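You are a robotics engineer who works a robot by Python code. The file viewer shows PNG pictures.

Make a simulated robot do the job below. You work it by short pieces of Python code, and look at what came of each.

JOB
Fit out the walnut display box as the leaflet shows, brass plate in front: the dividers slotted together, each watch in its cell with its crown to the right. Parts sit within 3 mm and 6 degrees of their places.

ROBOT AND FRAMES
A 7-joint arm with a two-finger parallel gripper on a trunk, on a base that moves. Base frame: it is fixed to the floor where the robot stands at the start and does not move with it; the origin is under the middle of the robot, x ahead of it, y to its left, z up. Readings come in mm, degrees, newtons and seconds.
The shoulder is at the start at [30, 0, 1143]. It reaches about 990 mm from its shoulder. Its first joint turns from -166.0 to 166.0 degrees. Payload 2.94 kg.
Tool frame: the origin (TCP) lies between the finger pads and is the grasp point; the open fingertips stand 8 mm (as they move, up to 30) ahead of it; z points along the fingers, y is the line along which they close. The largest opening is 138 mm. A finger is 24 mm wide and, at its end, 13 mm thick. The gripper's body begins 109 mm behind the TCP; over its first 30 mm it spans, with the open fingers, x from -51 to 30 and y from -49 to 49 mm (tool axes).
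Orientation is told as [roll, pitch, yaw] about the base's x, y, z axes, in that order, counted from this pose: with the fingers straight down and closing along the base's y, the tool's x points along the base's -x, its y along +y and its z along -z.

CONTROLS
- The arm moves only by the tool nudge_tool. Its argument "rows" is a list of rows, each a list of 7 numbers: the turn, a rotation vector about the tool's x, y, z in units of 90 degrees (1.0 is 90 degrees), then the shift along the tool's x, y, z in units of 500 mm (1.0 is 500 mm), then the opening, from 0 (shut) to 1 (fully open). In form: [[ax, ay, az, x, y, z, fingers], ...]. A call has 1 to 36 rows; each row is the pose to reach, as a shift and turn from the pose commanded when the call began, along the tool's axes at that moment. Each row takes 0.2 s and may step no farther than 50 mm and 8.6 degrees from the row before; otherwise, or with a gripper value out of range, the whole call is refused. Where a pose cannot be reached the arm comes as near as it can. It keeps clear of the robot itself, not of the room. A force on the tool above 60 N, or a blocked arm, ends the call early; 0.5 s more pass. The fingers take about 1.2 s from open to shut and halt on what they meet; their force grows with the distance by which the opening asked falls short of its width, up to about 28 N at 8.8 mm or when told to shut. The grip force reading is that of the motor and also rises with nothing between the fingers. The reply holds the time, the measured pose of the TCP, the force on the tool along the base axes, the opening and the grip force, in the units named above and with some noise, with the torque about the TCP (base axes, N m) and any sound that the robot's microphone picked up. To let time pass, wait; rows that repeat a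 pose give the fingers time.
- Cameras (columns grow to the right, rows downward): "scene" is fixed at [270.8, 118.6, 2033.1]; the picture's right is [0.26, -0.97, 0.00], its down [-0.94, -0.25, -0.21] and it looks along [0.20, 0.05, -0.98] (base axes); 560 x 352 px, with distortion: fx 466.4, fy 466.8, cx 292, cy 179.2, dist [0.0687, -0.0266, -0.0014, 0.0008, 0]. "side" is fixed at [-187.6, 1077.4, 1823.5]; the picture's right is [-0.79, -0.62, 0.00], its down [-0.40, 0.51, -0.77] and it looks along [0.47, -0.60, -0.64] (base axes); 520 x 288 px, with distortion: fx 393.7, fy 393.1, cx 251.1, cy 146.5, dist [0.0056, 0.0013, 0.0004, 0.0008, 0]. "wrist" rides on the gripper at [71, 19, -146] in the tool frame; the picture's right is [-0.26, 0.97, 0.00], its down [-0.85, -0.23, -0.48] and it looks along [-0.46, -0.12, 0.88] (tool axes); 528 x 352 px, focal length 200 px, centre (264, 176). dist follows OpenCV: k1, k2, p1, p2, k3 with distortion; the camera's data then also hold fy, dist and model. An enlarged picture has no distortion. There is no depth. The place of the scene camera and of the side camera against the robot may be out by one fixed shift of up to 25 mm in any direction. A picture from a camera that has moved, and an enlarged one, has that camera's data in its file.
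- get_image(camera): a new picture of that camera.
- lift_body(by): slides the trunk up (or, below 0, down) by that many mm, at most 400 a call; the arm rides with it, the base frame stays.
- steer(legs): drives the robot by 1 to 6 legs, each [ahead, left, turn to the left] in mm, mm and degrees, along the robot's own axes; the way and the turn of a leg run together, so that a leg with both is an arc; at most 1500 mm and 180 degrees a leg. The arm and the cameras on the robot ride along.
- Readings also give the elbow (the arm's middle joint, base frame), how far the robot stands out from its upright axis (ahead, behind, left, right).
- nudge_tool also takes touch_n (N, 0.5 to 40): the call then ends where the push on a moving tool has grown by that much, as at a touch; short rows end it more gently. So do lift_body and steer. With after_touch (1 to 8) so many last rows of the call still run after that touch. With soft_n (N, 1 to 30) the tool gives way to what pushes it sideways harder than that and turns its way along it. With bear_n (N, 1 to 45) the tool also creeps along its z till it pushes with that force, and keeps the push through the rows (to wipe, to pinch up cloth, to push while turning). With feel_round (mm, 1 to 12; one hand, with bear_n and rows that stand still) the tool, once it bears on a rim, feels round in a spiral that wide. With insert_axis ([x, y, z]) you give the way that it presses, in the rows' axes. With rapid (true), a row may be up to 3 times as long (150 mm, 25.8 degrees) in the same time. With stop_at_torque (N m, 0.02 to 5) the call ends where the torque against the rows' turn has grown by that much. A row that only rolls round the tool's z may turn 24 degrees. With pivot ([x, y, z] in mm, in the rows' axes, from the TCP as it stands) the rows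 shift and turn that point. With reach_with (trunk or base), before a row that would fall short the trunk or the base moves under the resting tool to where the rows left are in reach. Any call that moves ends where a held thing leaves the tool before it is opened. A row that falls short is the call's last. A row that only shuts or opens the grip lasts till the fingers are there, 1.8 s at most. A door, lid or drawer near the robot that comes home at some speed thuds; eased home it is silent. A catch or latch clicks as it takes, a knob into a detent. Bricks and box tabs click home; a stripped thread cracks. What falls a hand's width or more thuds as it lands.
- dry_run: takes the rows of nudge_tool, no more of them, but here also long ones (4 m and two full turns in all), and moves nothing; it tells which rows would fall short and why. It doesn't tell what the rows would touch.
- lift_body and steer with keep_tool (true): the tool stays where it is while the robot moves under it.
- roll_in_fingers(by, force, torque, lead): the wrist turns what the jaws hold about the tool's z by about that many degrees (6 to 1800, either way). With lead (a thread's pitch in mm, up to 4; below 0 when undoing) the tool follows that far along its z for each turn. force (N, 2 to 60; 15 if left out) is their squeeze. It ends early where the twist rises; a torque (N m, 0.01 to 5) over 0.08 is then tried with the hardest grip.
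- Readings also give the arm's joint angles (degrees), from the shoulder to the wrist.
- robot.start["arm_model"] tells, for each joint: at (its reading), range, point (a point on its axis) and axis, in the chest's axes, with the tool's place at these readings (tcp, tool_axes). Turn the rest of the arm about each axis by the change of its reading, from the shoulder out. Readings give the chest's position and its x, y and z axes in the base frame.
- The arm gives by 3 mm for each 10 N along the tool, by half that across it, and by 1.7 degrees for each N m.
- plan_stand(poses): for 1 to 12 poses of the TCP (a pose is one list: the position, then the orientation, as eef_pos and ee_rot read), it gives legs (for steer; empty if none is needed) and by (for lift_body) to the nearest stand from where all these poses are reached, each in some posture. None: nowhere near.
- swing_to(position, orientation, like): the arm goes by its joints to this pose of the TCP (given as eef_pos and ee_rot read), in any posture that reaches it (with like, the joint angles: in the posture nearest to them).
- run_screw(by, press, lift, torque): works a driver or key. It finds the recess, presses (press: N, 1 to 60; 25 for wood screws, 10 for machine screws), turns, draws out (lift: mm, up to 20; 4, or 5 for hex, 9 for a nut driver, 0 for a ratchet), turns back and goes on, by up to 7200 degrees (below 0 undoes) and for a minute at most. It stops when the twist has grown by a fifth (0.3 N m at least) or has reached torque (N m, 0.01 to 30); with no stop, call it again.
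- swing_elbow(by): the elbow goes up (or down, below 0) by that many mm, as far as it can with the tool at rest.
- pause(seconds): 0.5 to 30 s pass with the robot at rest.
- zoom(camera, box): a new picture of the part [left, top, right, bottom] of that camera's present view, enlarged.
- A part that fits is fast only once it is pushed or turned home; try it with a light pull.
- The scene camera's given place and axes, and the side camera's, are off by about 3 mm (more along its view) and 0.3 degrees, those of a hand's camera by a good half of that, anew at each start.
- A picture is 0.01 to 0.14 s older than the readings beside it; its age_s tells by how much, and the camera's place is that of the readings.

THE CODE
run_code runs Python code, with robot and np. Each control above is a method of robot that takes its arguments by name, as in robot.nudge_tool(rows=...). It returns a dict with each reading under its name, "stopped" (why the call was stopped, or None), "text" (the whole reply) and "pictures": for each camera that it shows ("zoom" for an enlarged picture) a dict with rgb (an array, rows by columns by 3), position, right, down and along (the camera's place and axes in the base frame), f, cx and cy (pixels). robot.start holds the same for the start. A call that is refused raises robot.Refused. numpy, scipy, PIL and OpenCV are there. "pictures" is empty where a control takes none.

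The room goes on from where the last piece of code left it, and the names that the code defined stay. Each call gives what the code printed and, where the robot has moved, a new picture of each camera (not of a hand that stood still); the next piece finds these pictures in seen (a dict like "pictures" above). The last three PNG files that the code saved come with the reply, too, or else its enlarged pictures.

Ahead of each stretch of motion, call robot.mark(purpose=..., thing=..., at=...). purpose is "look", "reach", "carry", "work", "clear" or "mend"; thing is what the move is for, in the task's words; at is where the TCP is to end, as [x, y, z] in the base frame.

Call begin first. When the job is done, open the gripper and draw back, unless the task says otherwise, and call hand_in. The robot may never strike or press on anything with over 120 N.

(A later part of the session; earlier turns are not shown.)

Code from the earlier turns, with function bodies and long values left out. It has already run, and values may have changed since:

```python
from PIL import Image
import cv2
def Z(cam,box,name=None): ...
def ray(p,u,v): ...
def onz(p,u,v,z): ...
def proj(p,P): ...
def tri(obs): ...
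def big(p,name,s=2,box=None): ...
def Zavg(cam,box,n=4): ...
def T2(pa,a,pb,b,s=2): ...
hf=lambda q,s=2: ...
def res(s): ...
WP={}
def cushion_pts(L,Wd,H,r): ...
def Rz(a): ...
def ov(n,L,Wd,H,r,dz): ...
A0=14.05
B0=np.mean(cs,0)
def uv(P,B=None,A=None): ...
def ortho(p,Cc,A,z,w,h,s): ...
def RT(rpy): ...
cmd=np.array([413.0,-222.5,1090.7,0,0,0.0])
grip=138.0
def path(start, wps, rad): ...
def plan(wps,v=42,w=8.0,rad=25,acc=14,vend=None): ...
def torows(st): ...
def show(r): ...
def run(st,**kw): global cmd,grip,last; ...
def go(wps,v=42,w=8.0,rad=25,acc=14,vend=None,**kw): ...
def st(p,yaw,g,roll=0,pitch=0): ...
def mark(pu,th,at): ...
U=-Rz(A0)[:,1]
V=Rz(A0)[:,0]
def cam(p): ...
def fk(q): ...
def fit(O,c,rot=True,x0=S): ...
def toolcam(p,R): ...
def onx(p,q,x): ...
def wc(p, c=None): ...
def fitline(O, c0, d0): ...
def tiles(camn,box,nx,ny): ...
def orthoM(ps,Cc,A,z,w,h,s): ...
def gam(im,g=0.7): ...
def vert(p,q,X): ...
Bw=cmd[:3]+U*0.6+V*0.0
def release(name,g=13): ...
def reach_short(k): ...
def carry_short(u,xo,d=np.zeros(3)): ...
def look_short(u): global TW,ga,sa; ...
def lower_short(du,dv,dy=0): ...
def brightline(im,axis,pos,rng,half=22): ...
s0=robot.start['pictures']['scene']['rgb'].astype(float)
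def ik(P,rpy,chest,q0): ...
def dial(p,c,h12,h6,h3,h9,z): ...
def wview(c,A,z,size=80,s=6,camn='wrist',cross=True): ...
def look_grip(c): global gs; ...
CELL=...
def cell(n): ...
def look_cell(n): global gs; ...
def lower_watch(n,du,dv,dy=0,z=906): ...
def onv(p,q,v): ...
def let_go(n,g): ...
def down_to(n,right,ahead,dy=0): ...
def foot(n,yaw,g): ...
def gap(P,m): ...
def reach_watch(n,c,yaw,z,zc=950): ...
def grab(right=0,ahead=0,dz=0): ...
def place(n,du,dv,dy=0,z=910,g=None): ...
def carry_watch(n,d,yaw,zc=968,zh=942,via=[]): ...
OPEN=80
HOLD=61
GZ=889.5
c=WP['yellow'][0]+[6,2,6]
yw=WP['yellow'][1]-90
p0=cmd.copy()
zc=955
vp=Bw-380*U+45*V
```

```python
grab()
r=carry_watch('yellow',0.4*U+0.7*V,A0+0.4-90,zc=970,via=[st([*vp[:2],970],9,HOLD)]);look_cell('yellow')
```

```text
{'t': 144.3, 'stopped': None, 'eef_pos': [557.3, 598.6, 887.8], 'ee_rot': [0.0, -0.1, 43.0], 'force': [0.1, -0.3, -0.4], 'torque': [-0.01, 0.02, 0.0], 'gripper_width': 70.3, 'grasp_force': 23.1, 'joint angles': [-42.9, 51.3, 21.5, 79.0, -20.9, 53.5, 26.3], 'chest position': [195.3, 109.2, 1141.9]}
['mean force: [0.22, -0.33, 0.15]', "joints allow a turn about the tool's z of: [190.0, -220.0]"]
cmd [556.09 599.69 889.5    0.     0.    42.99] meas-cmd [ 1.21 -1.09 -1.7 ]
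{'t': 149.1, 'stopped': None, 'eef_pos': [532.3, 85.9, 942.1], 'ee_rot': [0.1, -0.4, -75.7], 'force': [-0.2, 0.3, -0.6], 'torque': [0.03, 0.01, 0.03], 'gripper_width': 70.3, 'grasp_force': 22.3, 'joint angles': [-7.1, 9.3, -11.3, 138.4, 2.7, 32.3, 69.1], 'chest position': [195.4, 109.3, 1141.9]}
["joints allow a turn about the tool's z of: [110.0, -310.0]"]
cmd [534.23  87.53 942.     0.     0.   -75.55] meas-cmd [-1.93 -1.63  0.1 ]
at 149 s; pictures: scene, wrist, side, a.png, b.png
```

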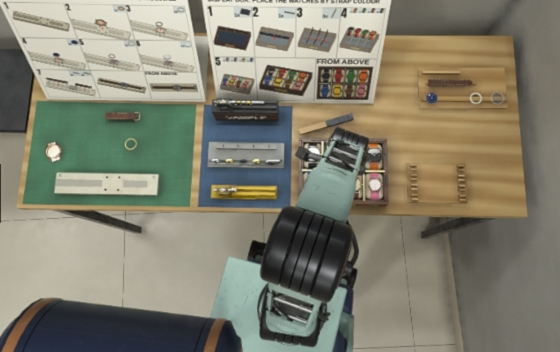

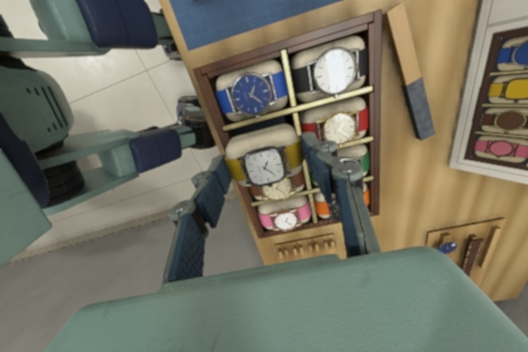

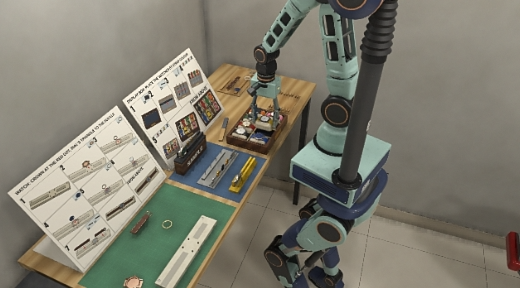

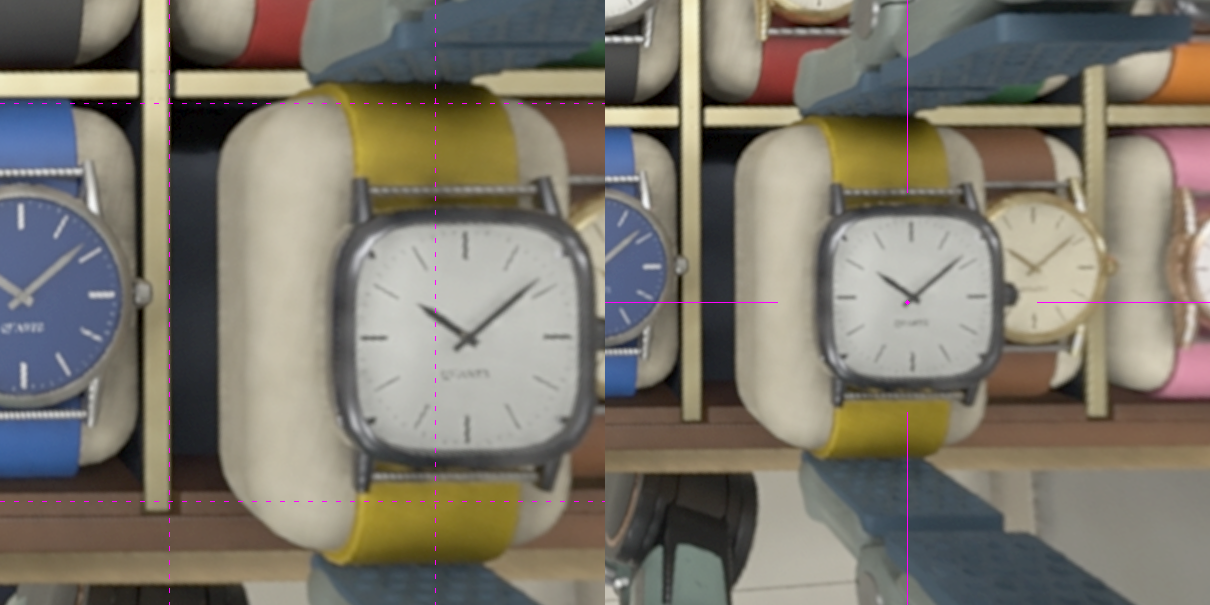

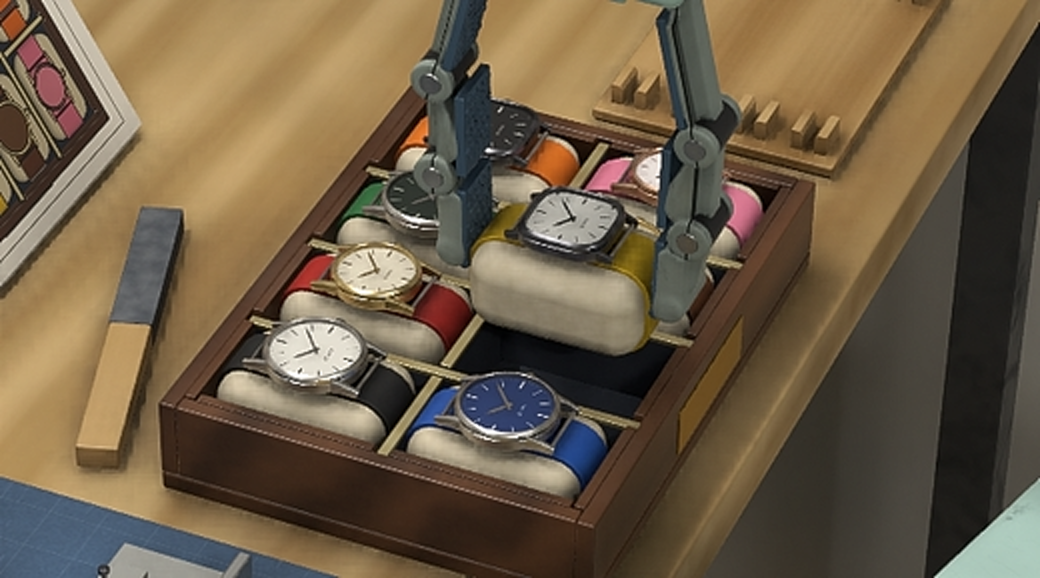

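```python
place('yellow',-1.5,0.5,z=916.5,g=75)
```

```text
{'t': 150.8, 'stopped': None, 'eef_pos': [533.9, 88.7, 918.3], 'ee_rot': [0.2, -0.5, -75.8], 'force': [0.0, -2.1, 0.7], 'torque': [-0.08, -0.06, -0.07], 'gripper_width': 70.3, 'grasp_force': 22.6, 'joint angles': [-6.7, 13.6, -10.5, 139.2, 4.5, 27.1, 68.0], 'chest position': [195.3, 109.0, 1141.9]}
["joints allow a turn about the tool's z of: [160.0, -310.0]"]
cmd [534.35  89.1  916.5    0.     0.   -75.55] meas-cmd [-0.45 -0.4   1.8 ]
{'t': 151.4, 'stopped': None, 'eef_pos': [533.5, 89.4, 916.7], 'ee_rot': [0.3, 0.0, -75.8], 'force': [-0.7, 0.4, -0.3], 'torque': [0.03, -0.01, 0.01], 'gripper_width': 75.4, 'grasp_force': 0.0, 'joint angles': [-6.2, 13.7, -10.2, 139.2, 5.2, 27.2, 67.2], 'chest position': [195.3, 109.3, 1141.9]}
['mean force: [0.28, -1.2, 0.25]', "joints allow a turn about the tool's z of: [160.0, -310.0]"]
cmd [534.35  89.1  916.5    0.     0.   -75.55] meas-cmd [-0.85  0.3   0.2 ]
at 151 s; pictures: scene, wrist, side, b.png, a.png
```

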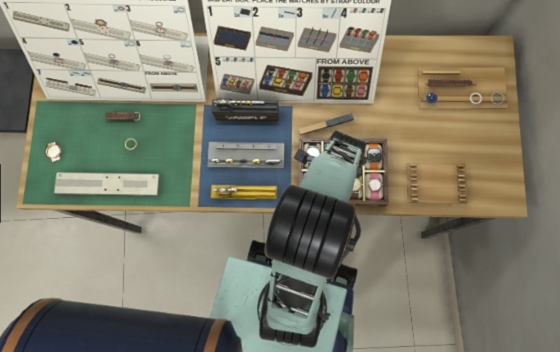

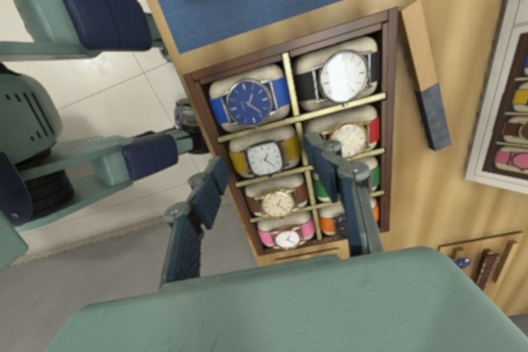

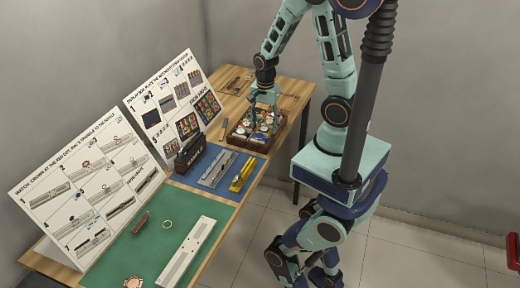

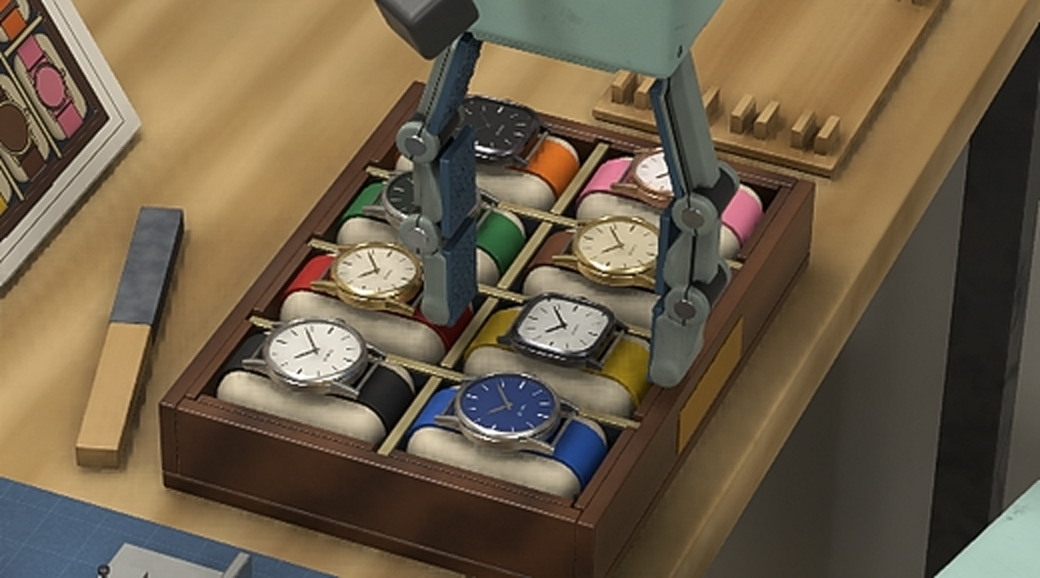

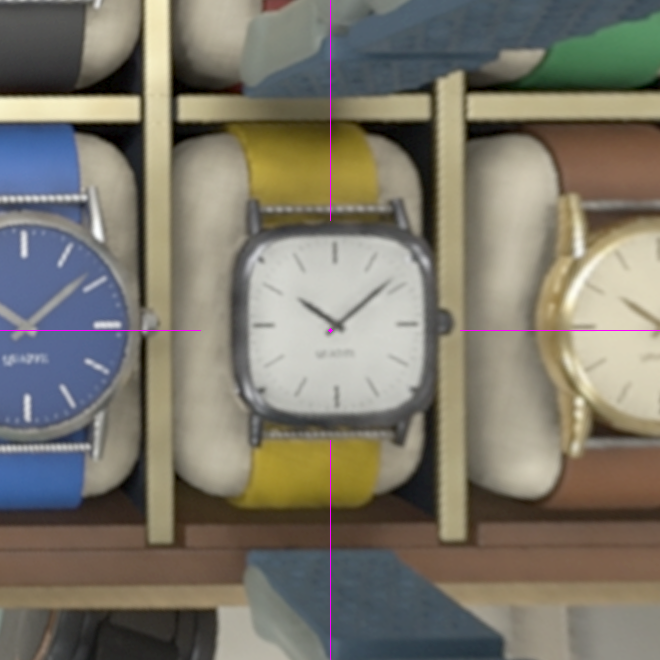

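```python
p0=cmd.copy();e=[545,-160,1060];mark('clear','display box',e)
r=go([st([*p0[:2],932],p0[5],grip),st([*p0[:2],985],p0[5],90),st(e,p0[5],138)],rad=[0,45],acc=10)
fs=Zavg('scene',[292,135,402,210]);fd=Zavg('side',[215,98,305,152])
Image.fromarray(gam(orthoM([fs],B0,A0,871,240,180,5),.8)).save('a.png')
im=gam(orthoM([fs],B0,A0,885,240,180,5),.8).copy()
Bf=B0-0.4*U-0.9*V
for n,(u,v) in CELL.items():
    q=uv(Bf+Rz(0.2)@(u*U+v*V));cv2.drawMarker(im,(int(round(600+q[0]*5)),int(round(450-q[1]*5))),(255,0,255),cv2.MARKER_CROSS,30,1)
Image.fromarray(im).save('b.png');big(fd,'c.png')
```

```text
{'t': 154.3, 'stopped': None, 'eef_pos': [541.9, -161.3, 1062.5], 'ee_rot': [-0.1, 0.1, -75.5], 'force': [-0.3, 0.5, 0.8], 'torque': [0.01, 0.01, -0.03], 'gripper_width': 136.3, 'grasp_force': 0.1, 'joint angles': [16.2, 12.1, -26.8, 110.7, 6.4, 58.8, 29.4], 'chest position': [195.3, 109.3, 1141.9]}
["joints allow a turn about the tool's z of: [190.0, -210.0]"]
cmd [ 545.   -160.   1060.      0.      0.    -75.55] meas-cmd [-3.1 -1.3  2.5]
at 154 s; pictures: scene, wrist, side, a.png, b.png, c.png
```

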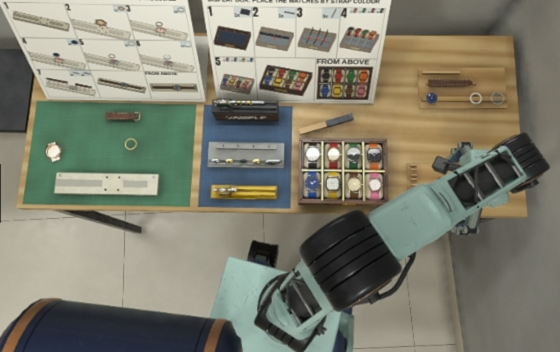

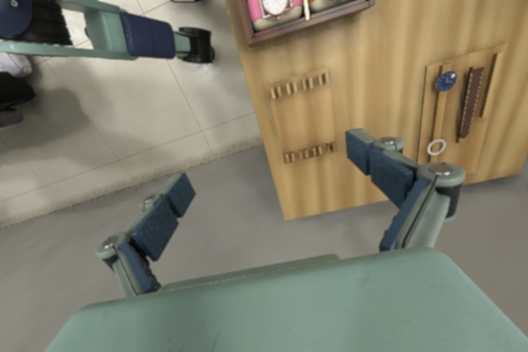

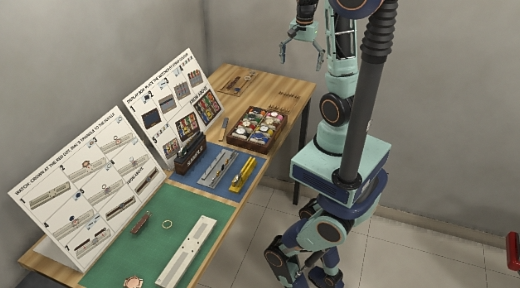

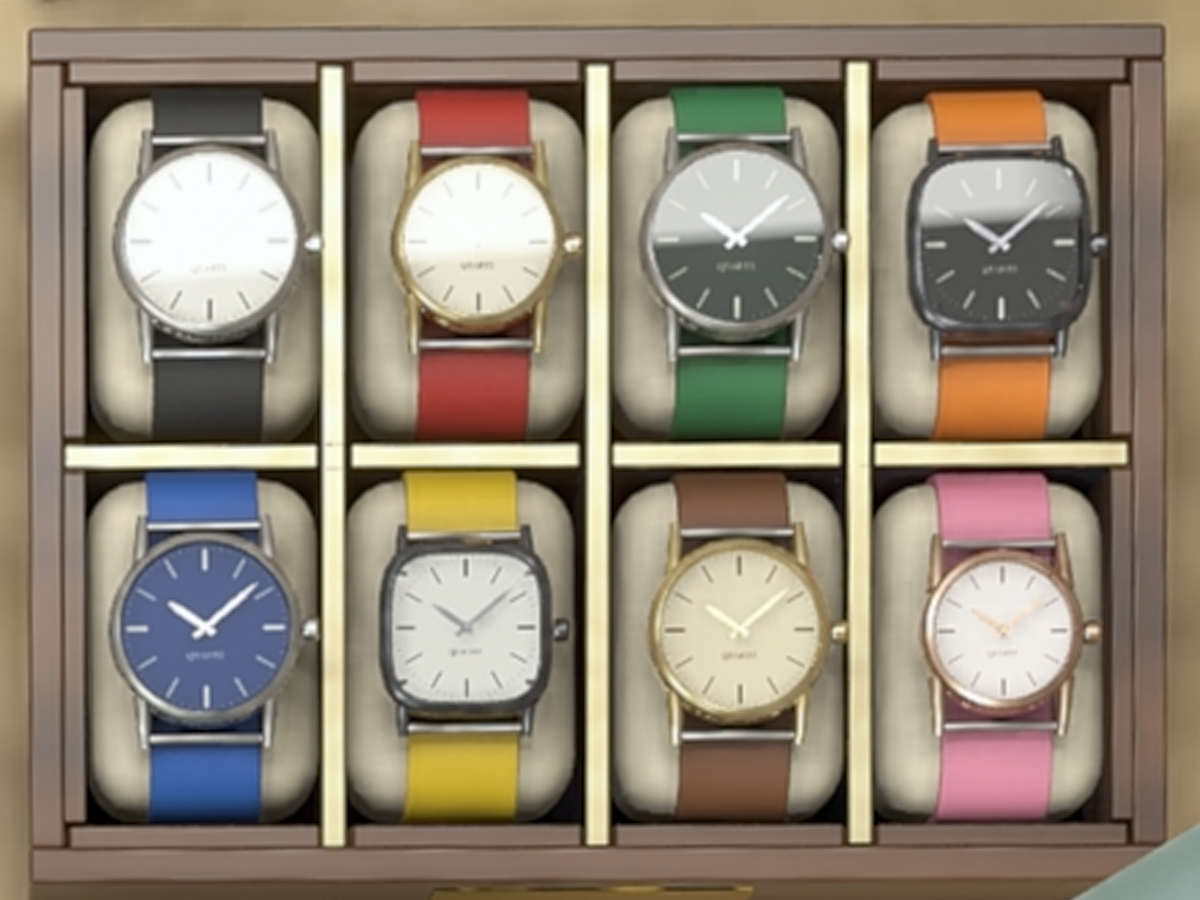

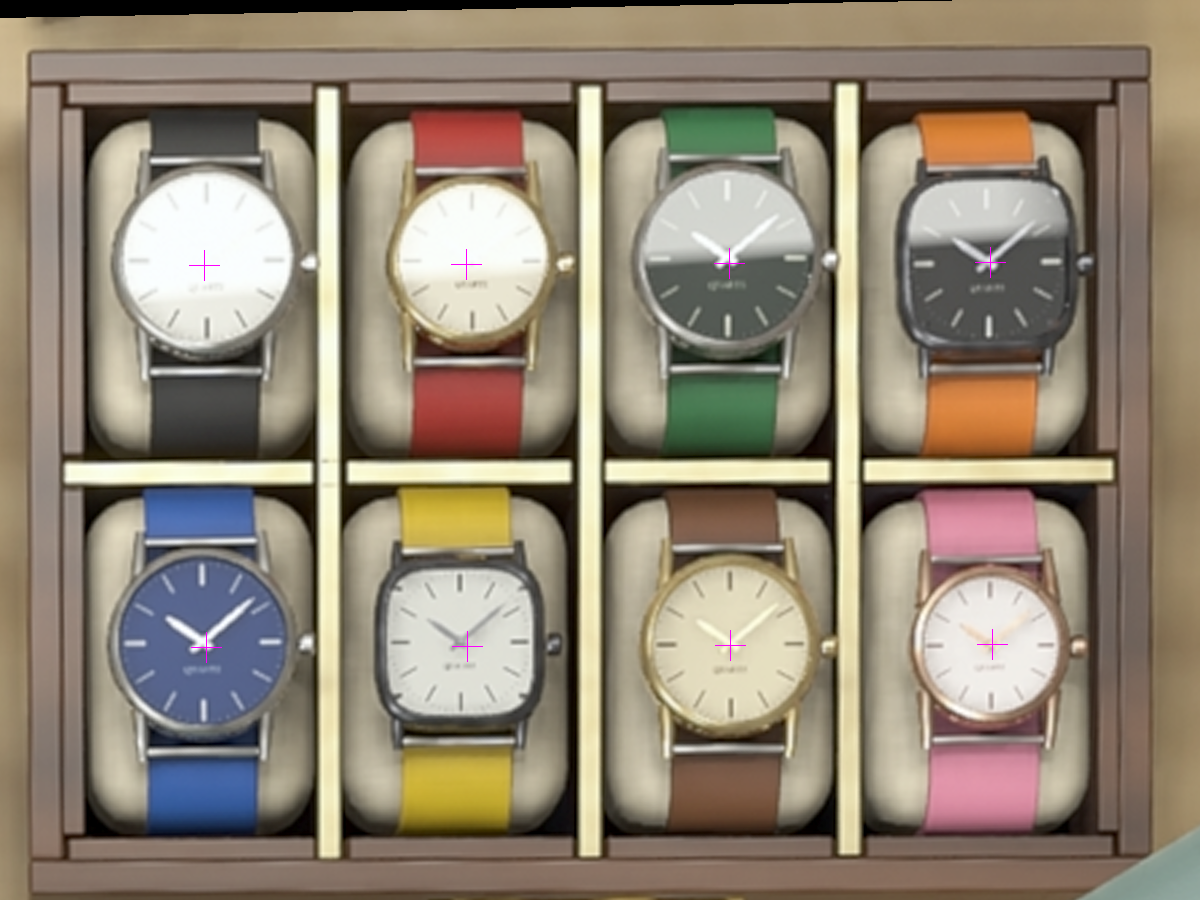

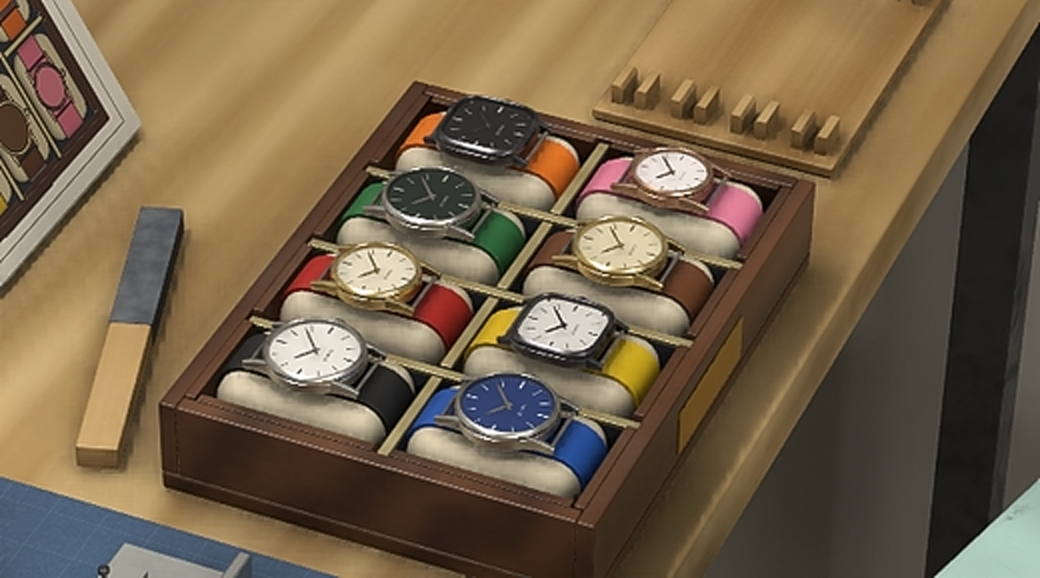

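```python
Q={'black':((206.5,260),(316,350)),'red':((471.5,260),(376,271)),'green':((727,257.5),(432,197)),'orange':((987.5,262.5),(487,127)),'blue':((203,642.5),(507,406)),'yellow':((460,642),(564,324)),'brown':((730.5,644),(621,247)),'pink':((991,644.5),(671,173))}
for n,(a,b) in Q.items():
    P=B0+U*(a[0]-600)/5+V*(450-a[1])/5;P[2]=885
    X,e=tri([(fs,*proj(fs,P)[0]),(fd,*hf(b))]);print(n,'dial over box floor',round(X[2]-839.3,1))
print('dial over table before',877.6-831.8)
s1=robot.get_image(camera='scene')['pictures']['scene']['rgb'].astype(float)
Image.fromarray(cv2.resize(np.clip(np.abs(s0-s1)*3,0,255).astype(np.uint8),None,fx=2,fy=2)).save('c.png')
```

```text
black dial over box floor 45.9
red dial over box floor 45.6
green dial over box floor 45.9
orange dial over box floor 45.3
blue dial over box floor 45.3
yellow dial over box floor 46.6
brown dial over box floor 45.2
pink dial over box floor 45.4
dial over table before 45.80000000000007
at 154 s; pictures: c.png
```

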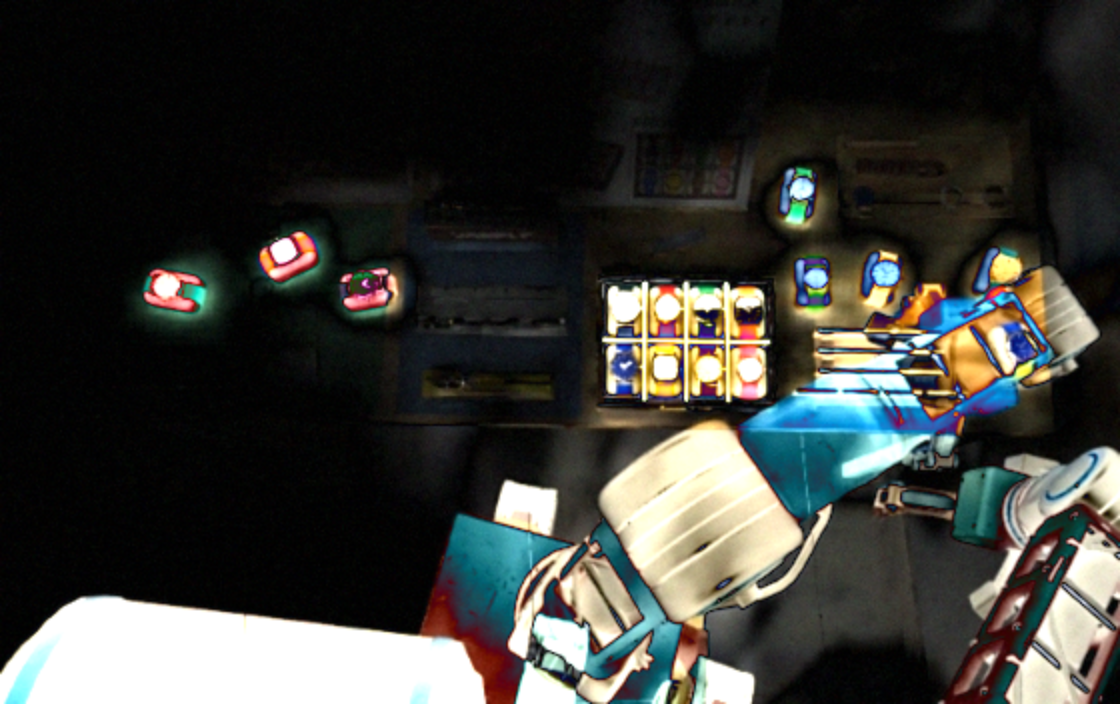

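Request:
hand_in()

```text
Handed in.
```

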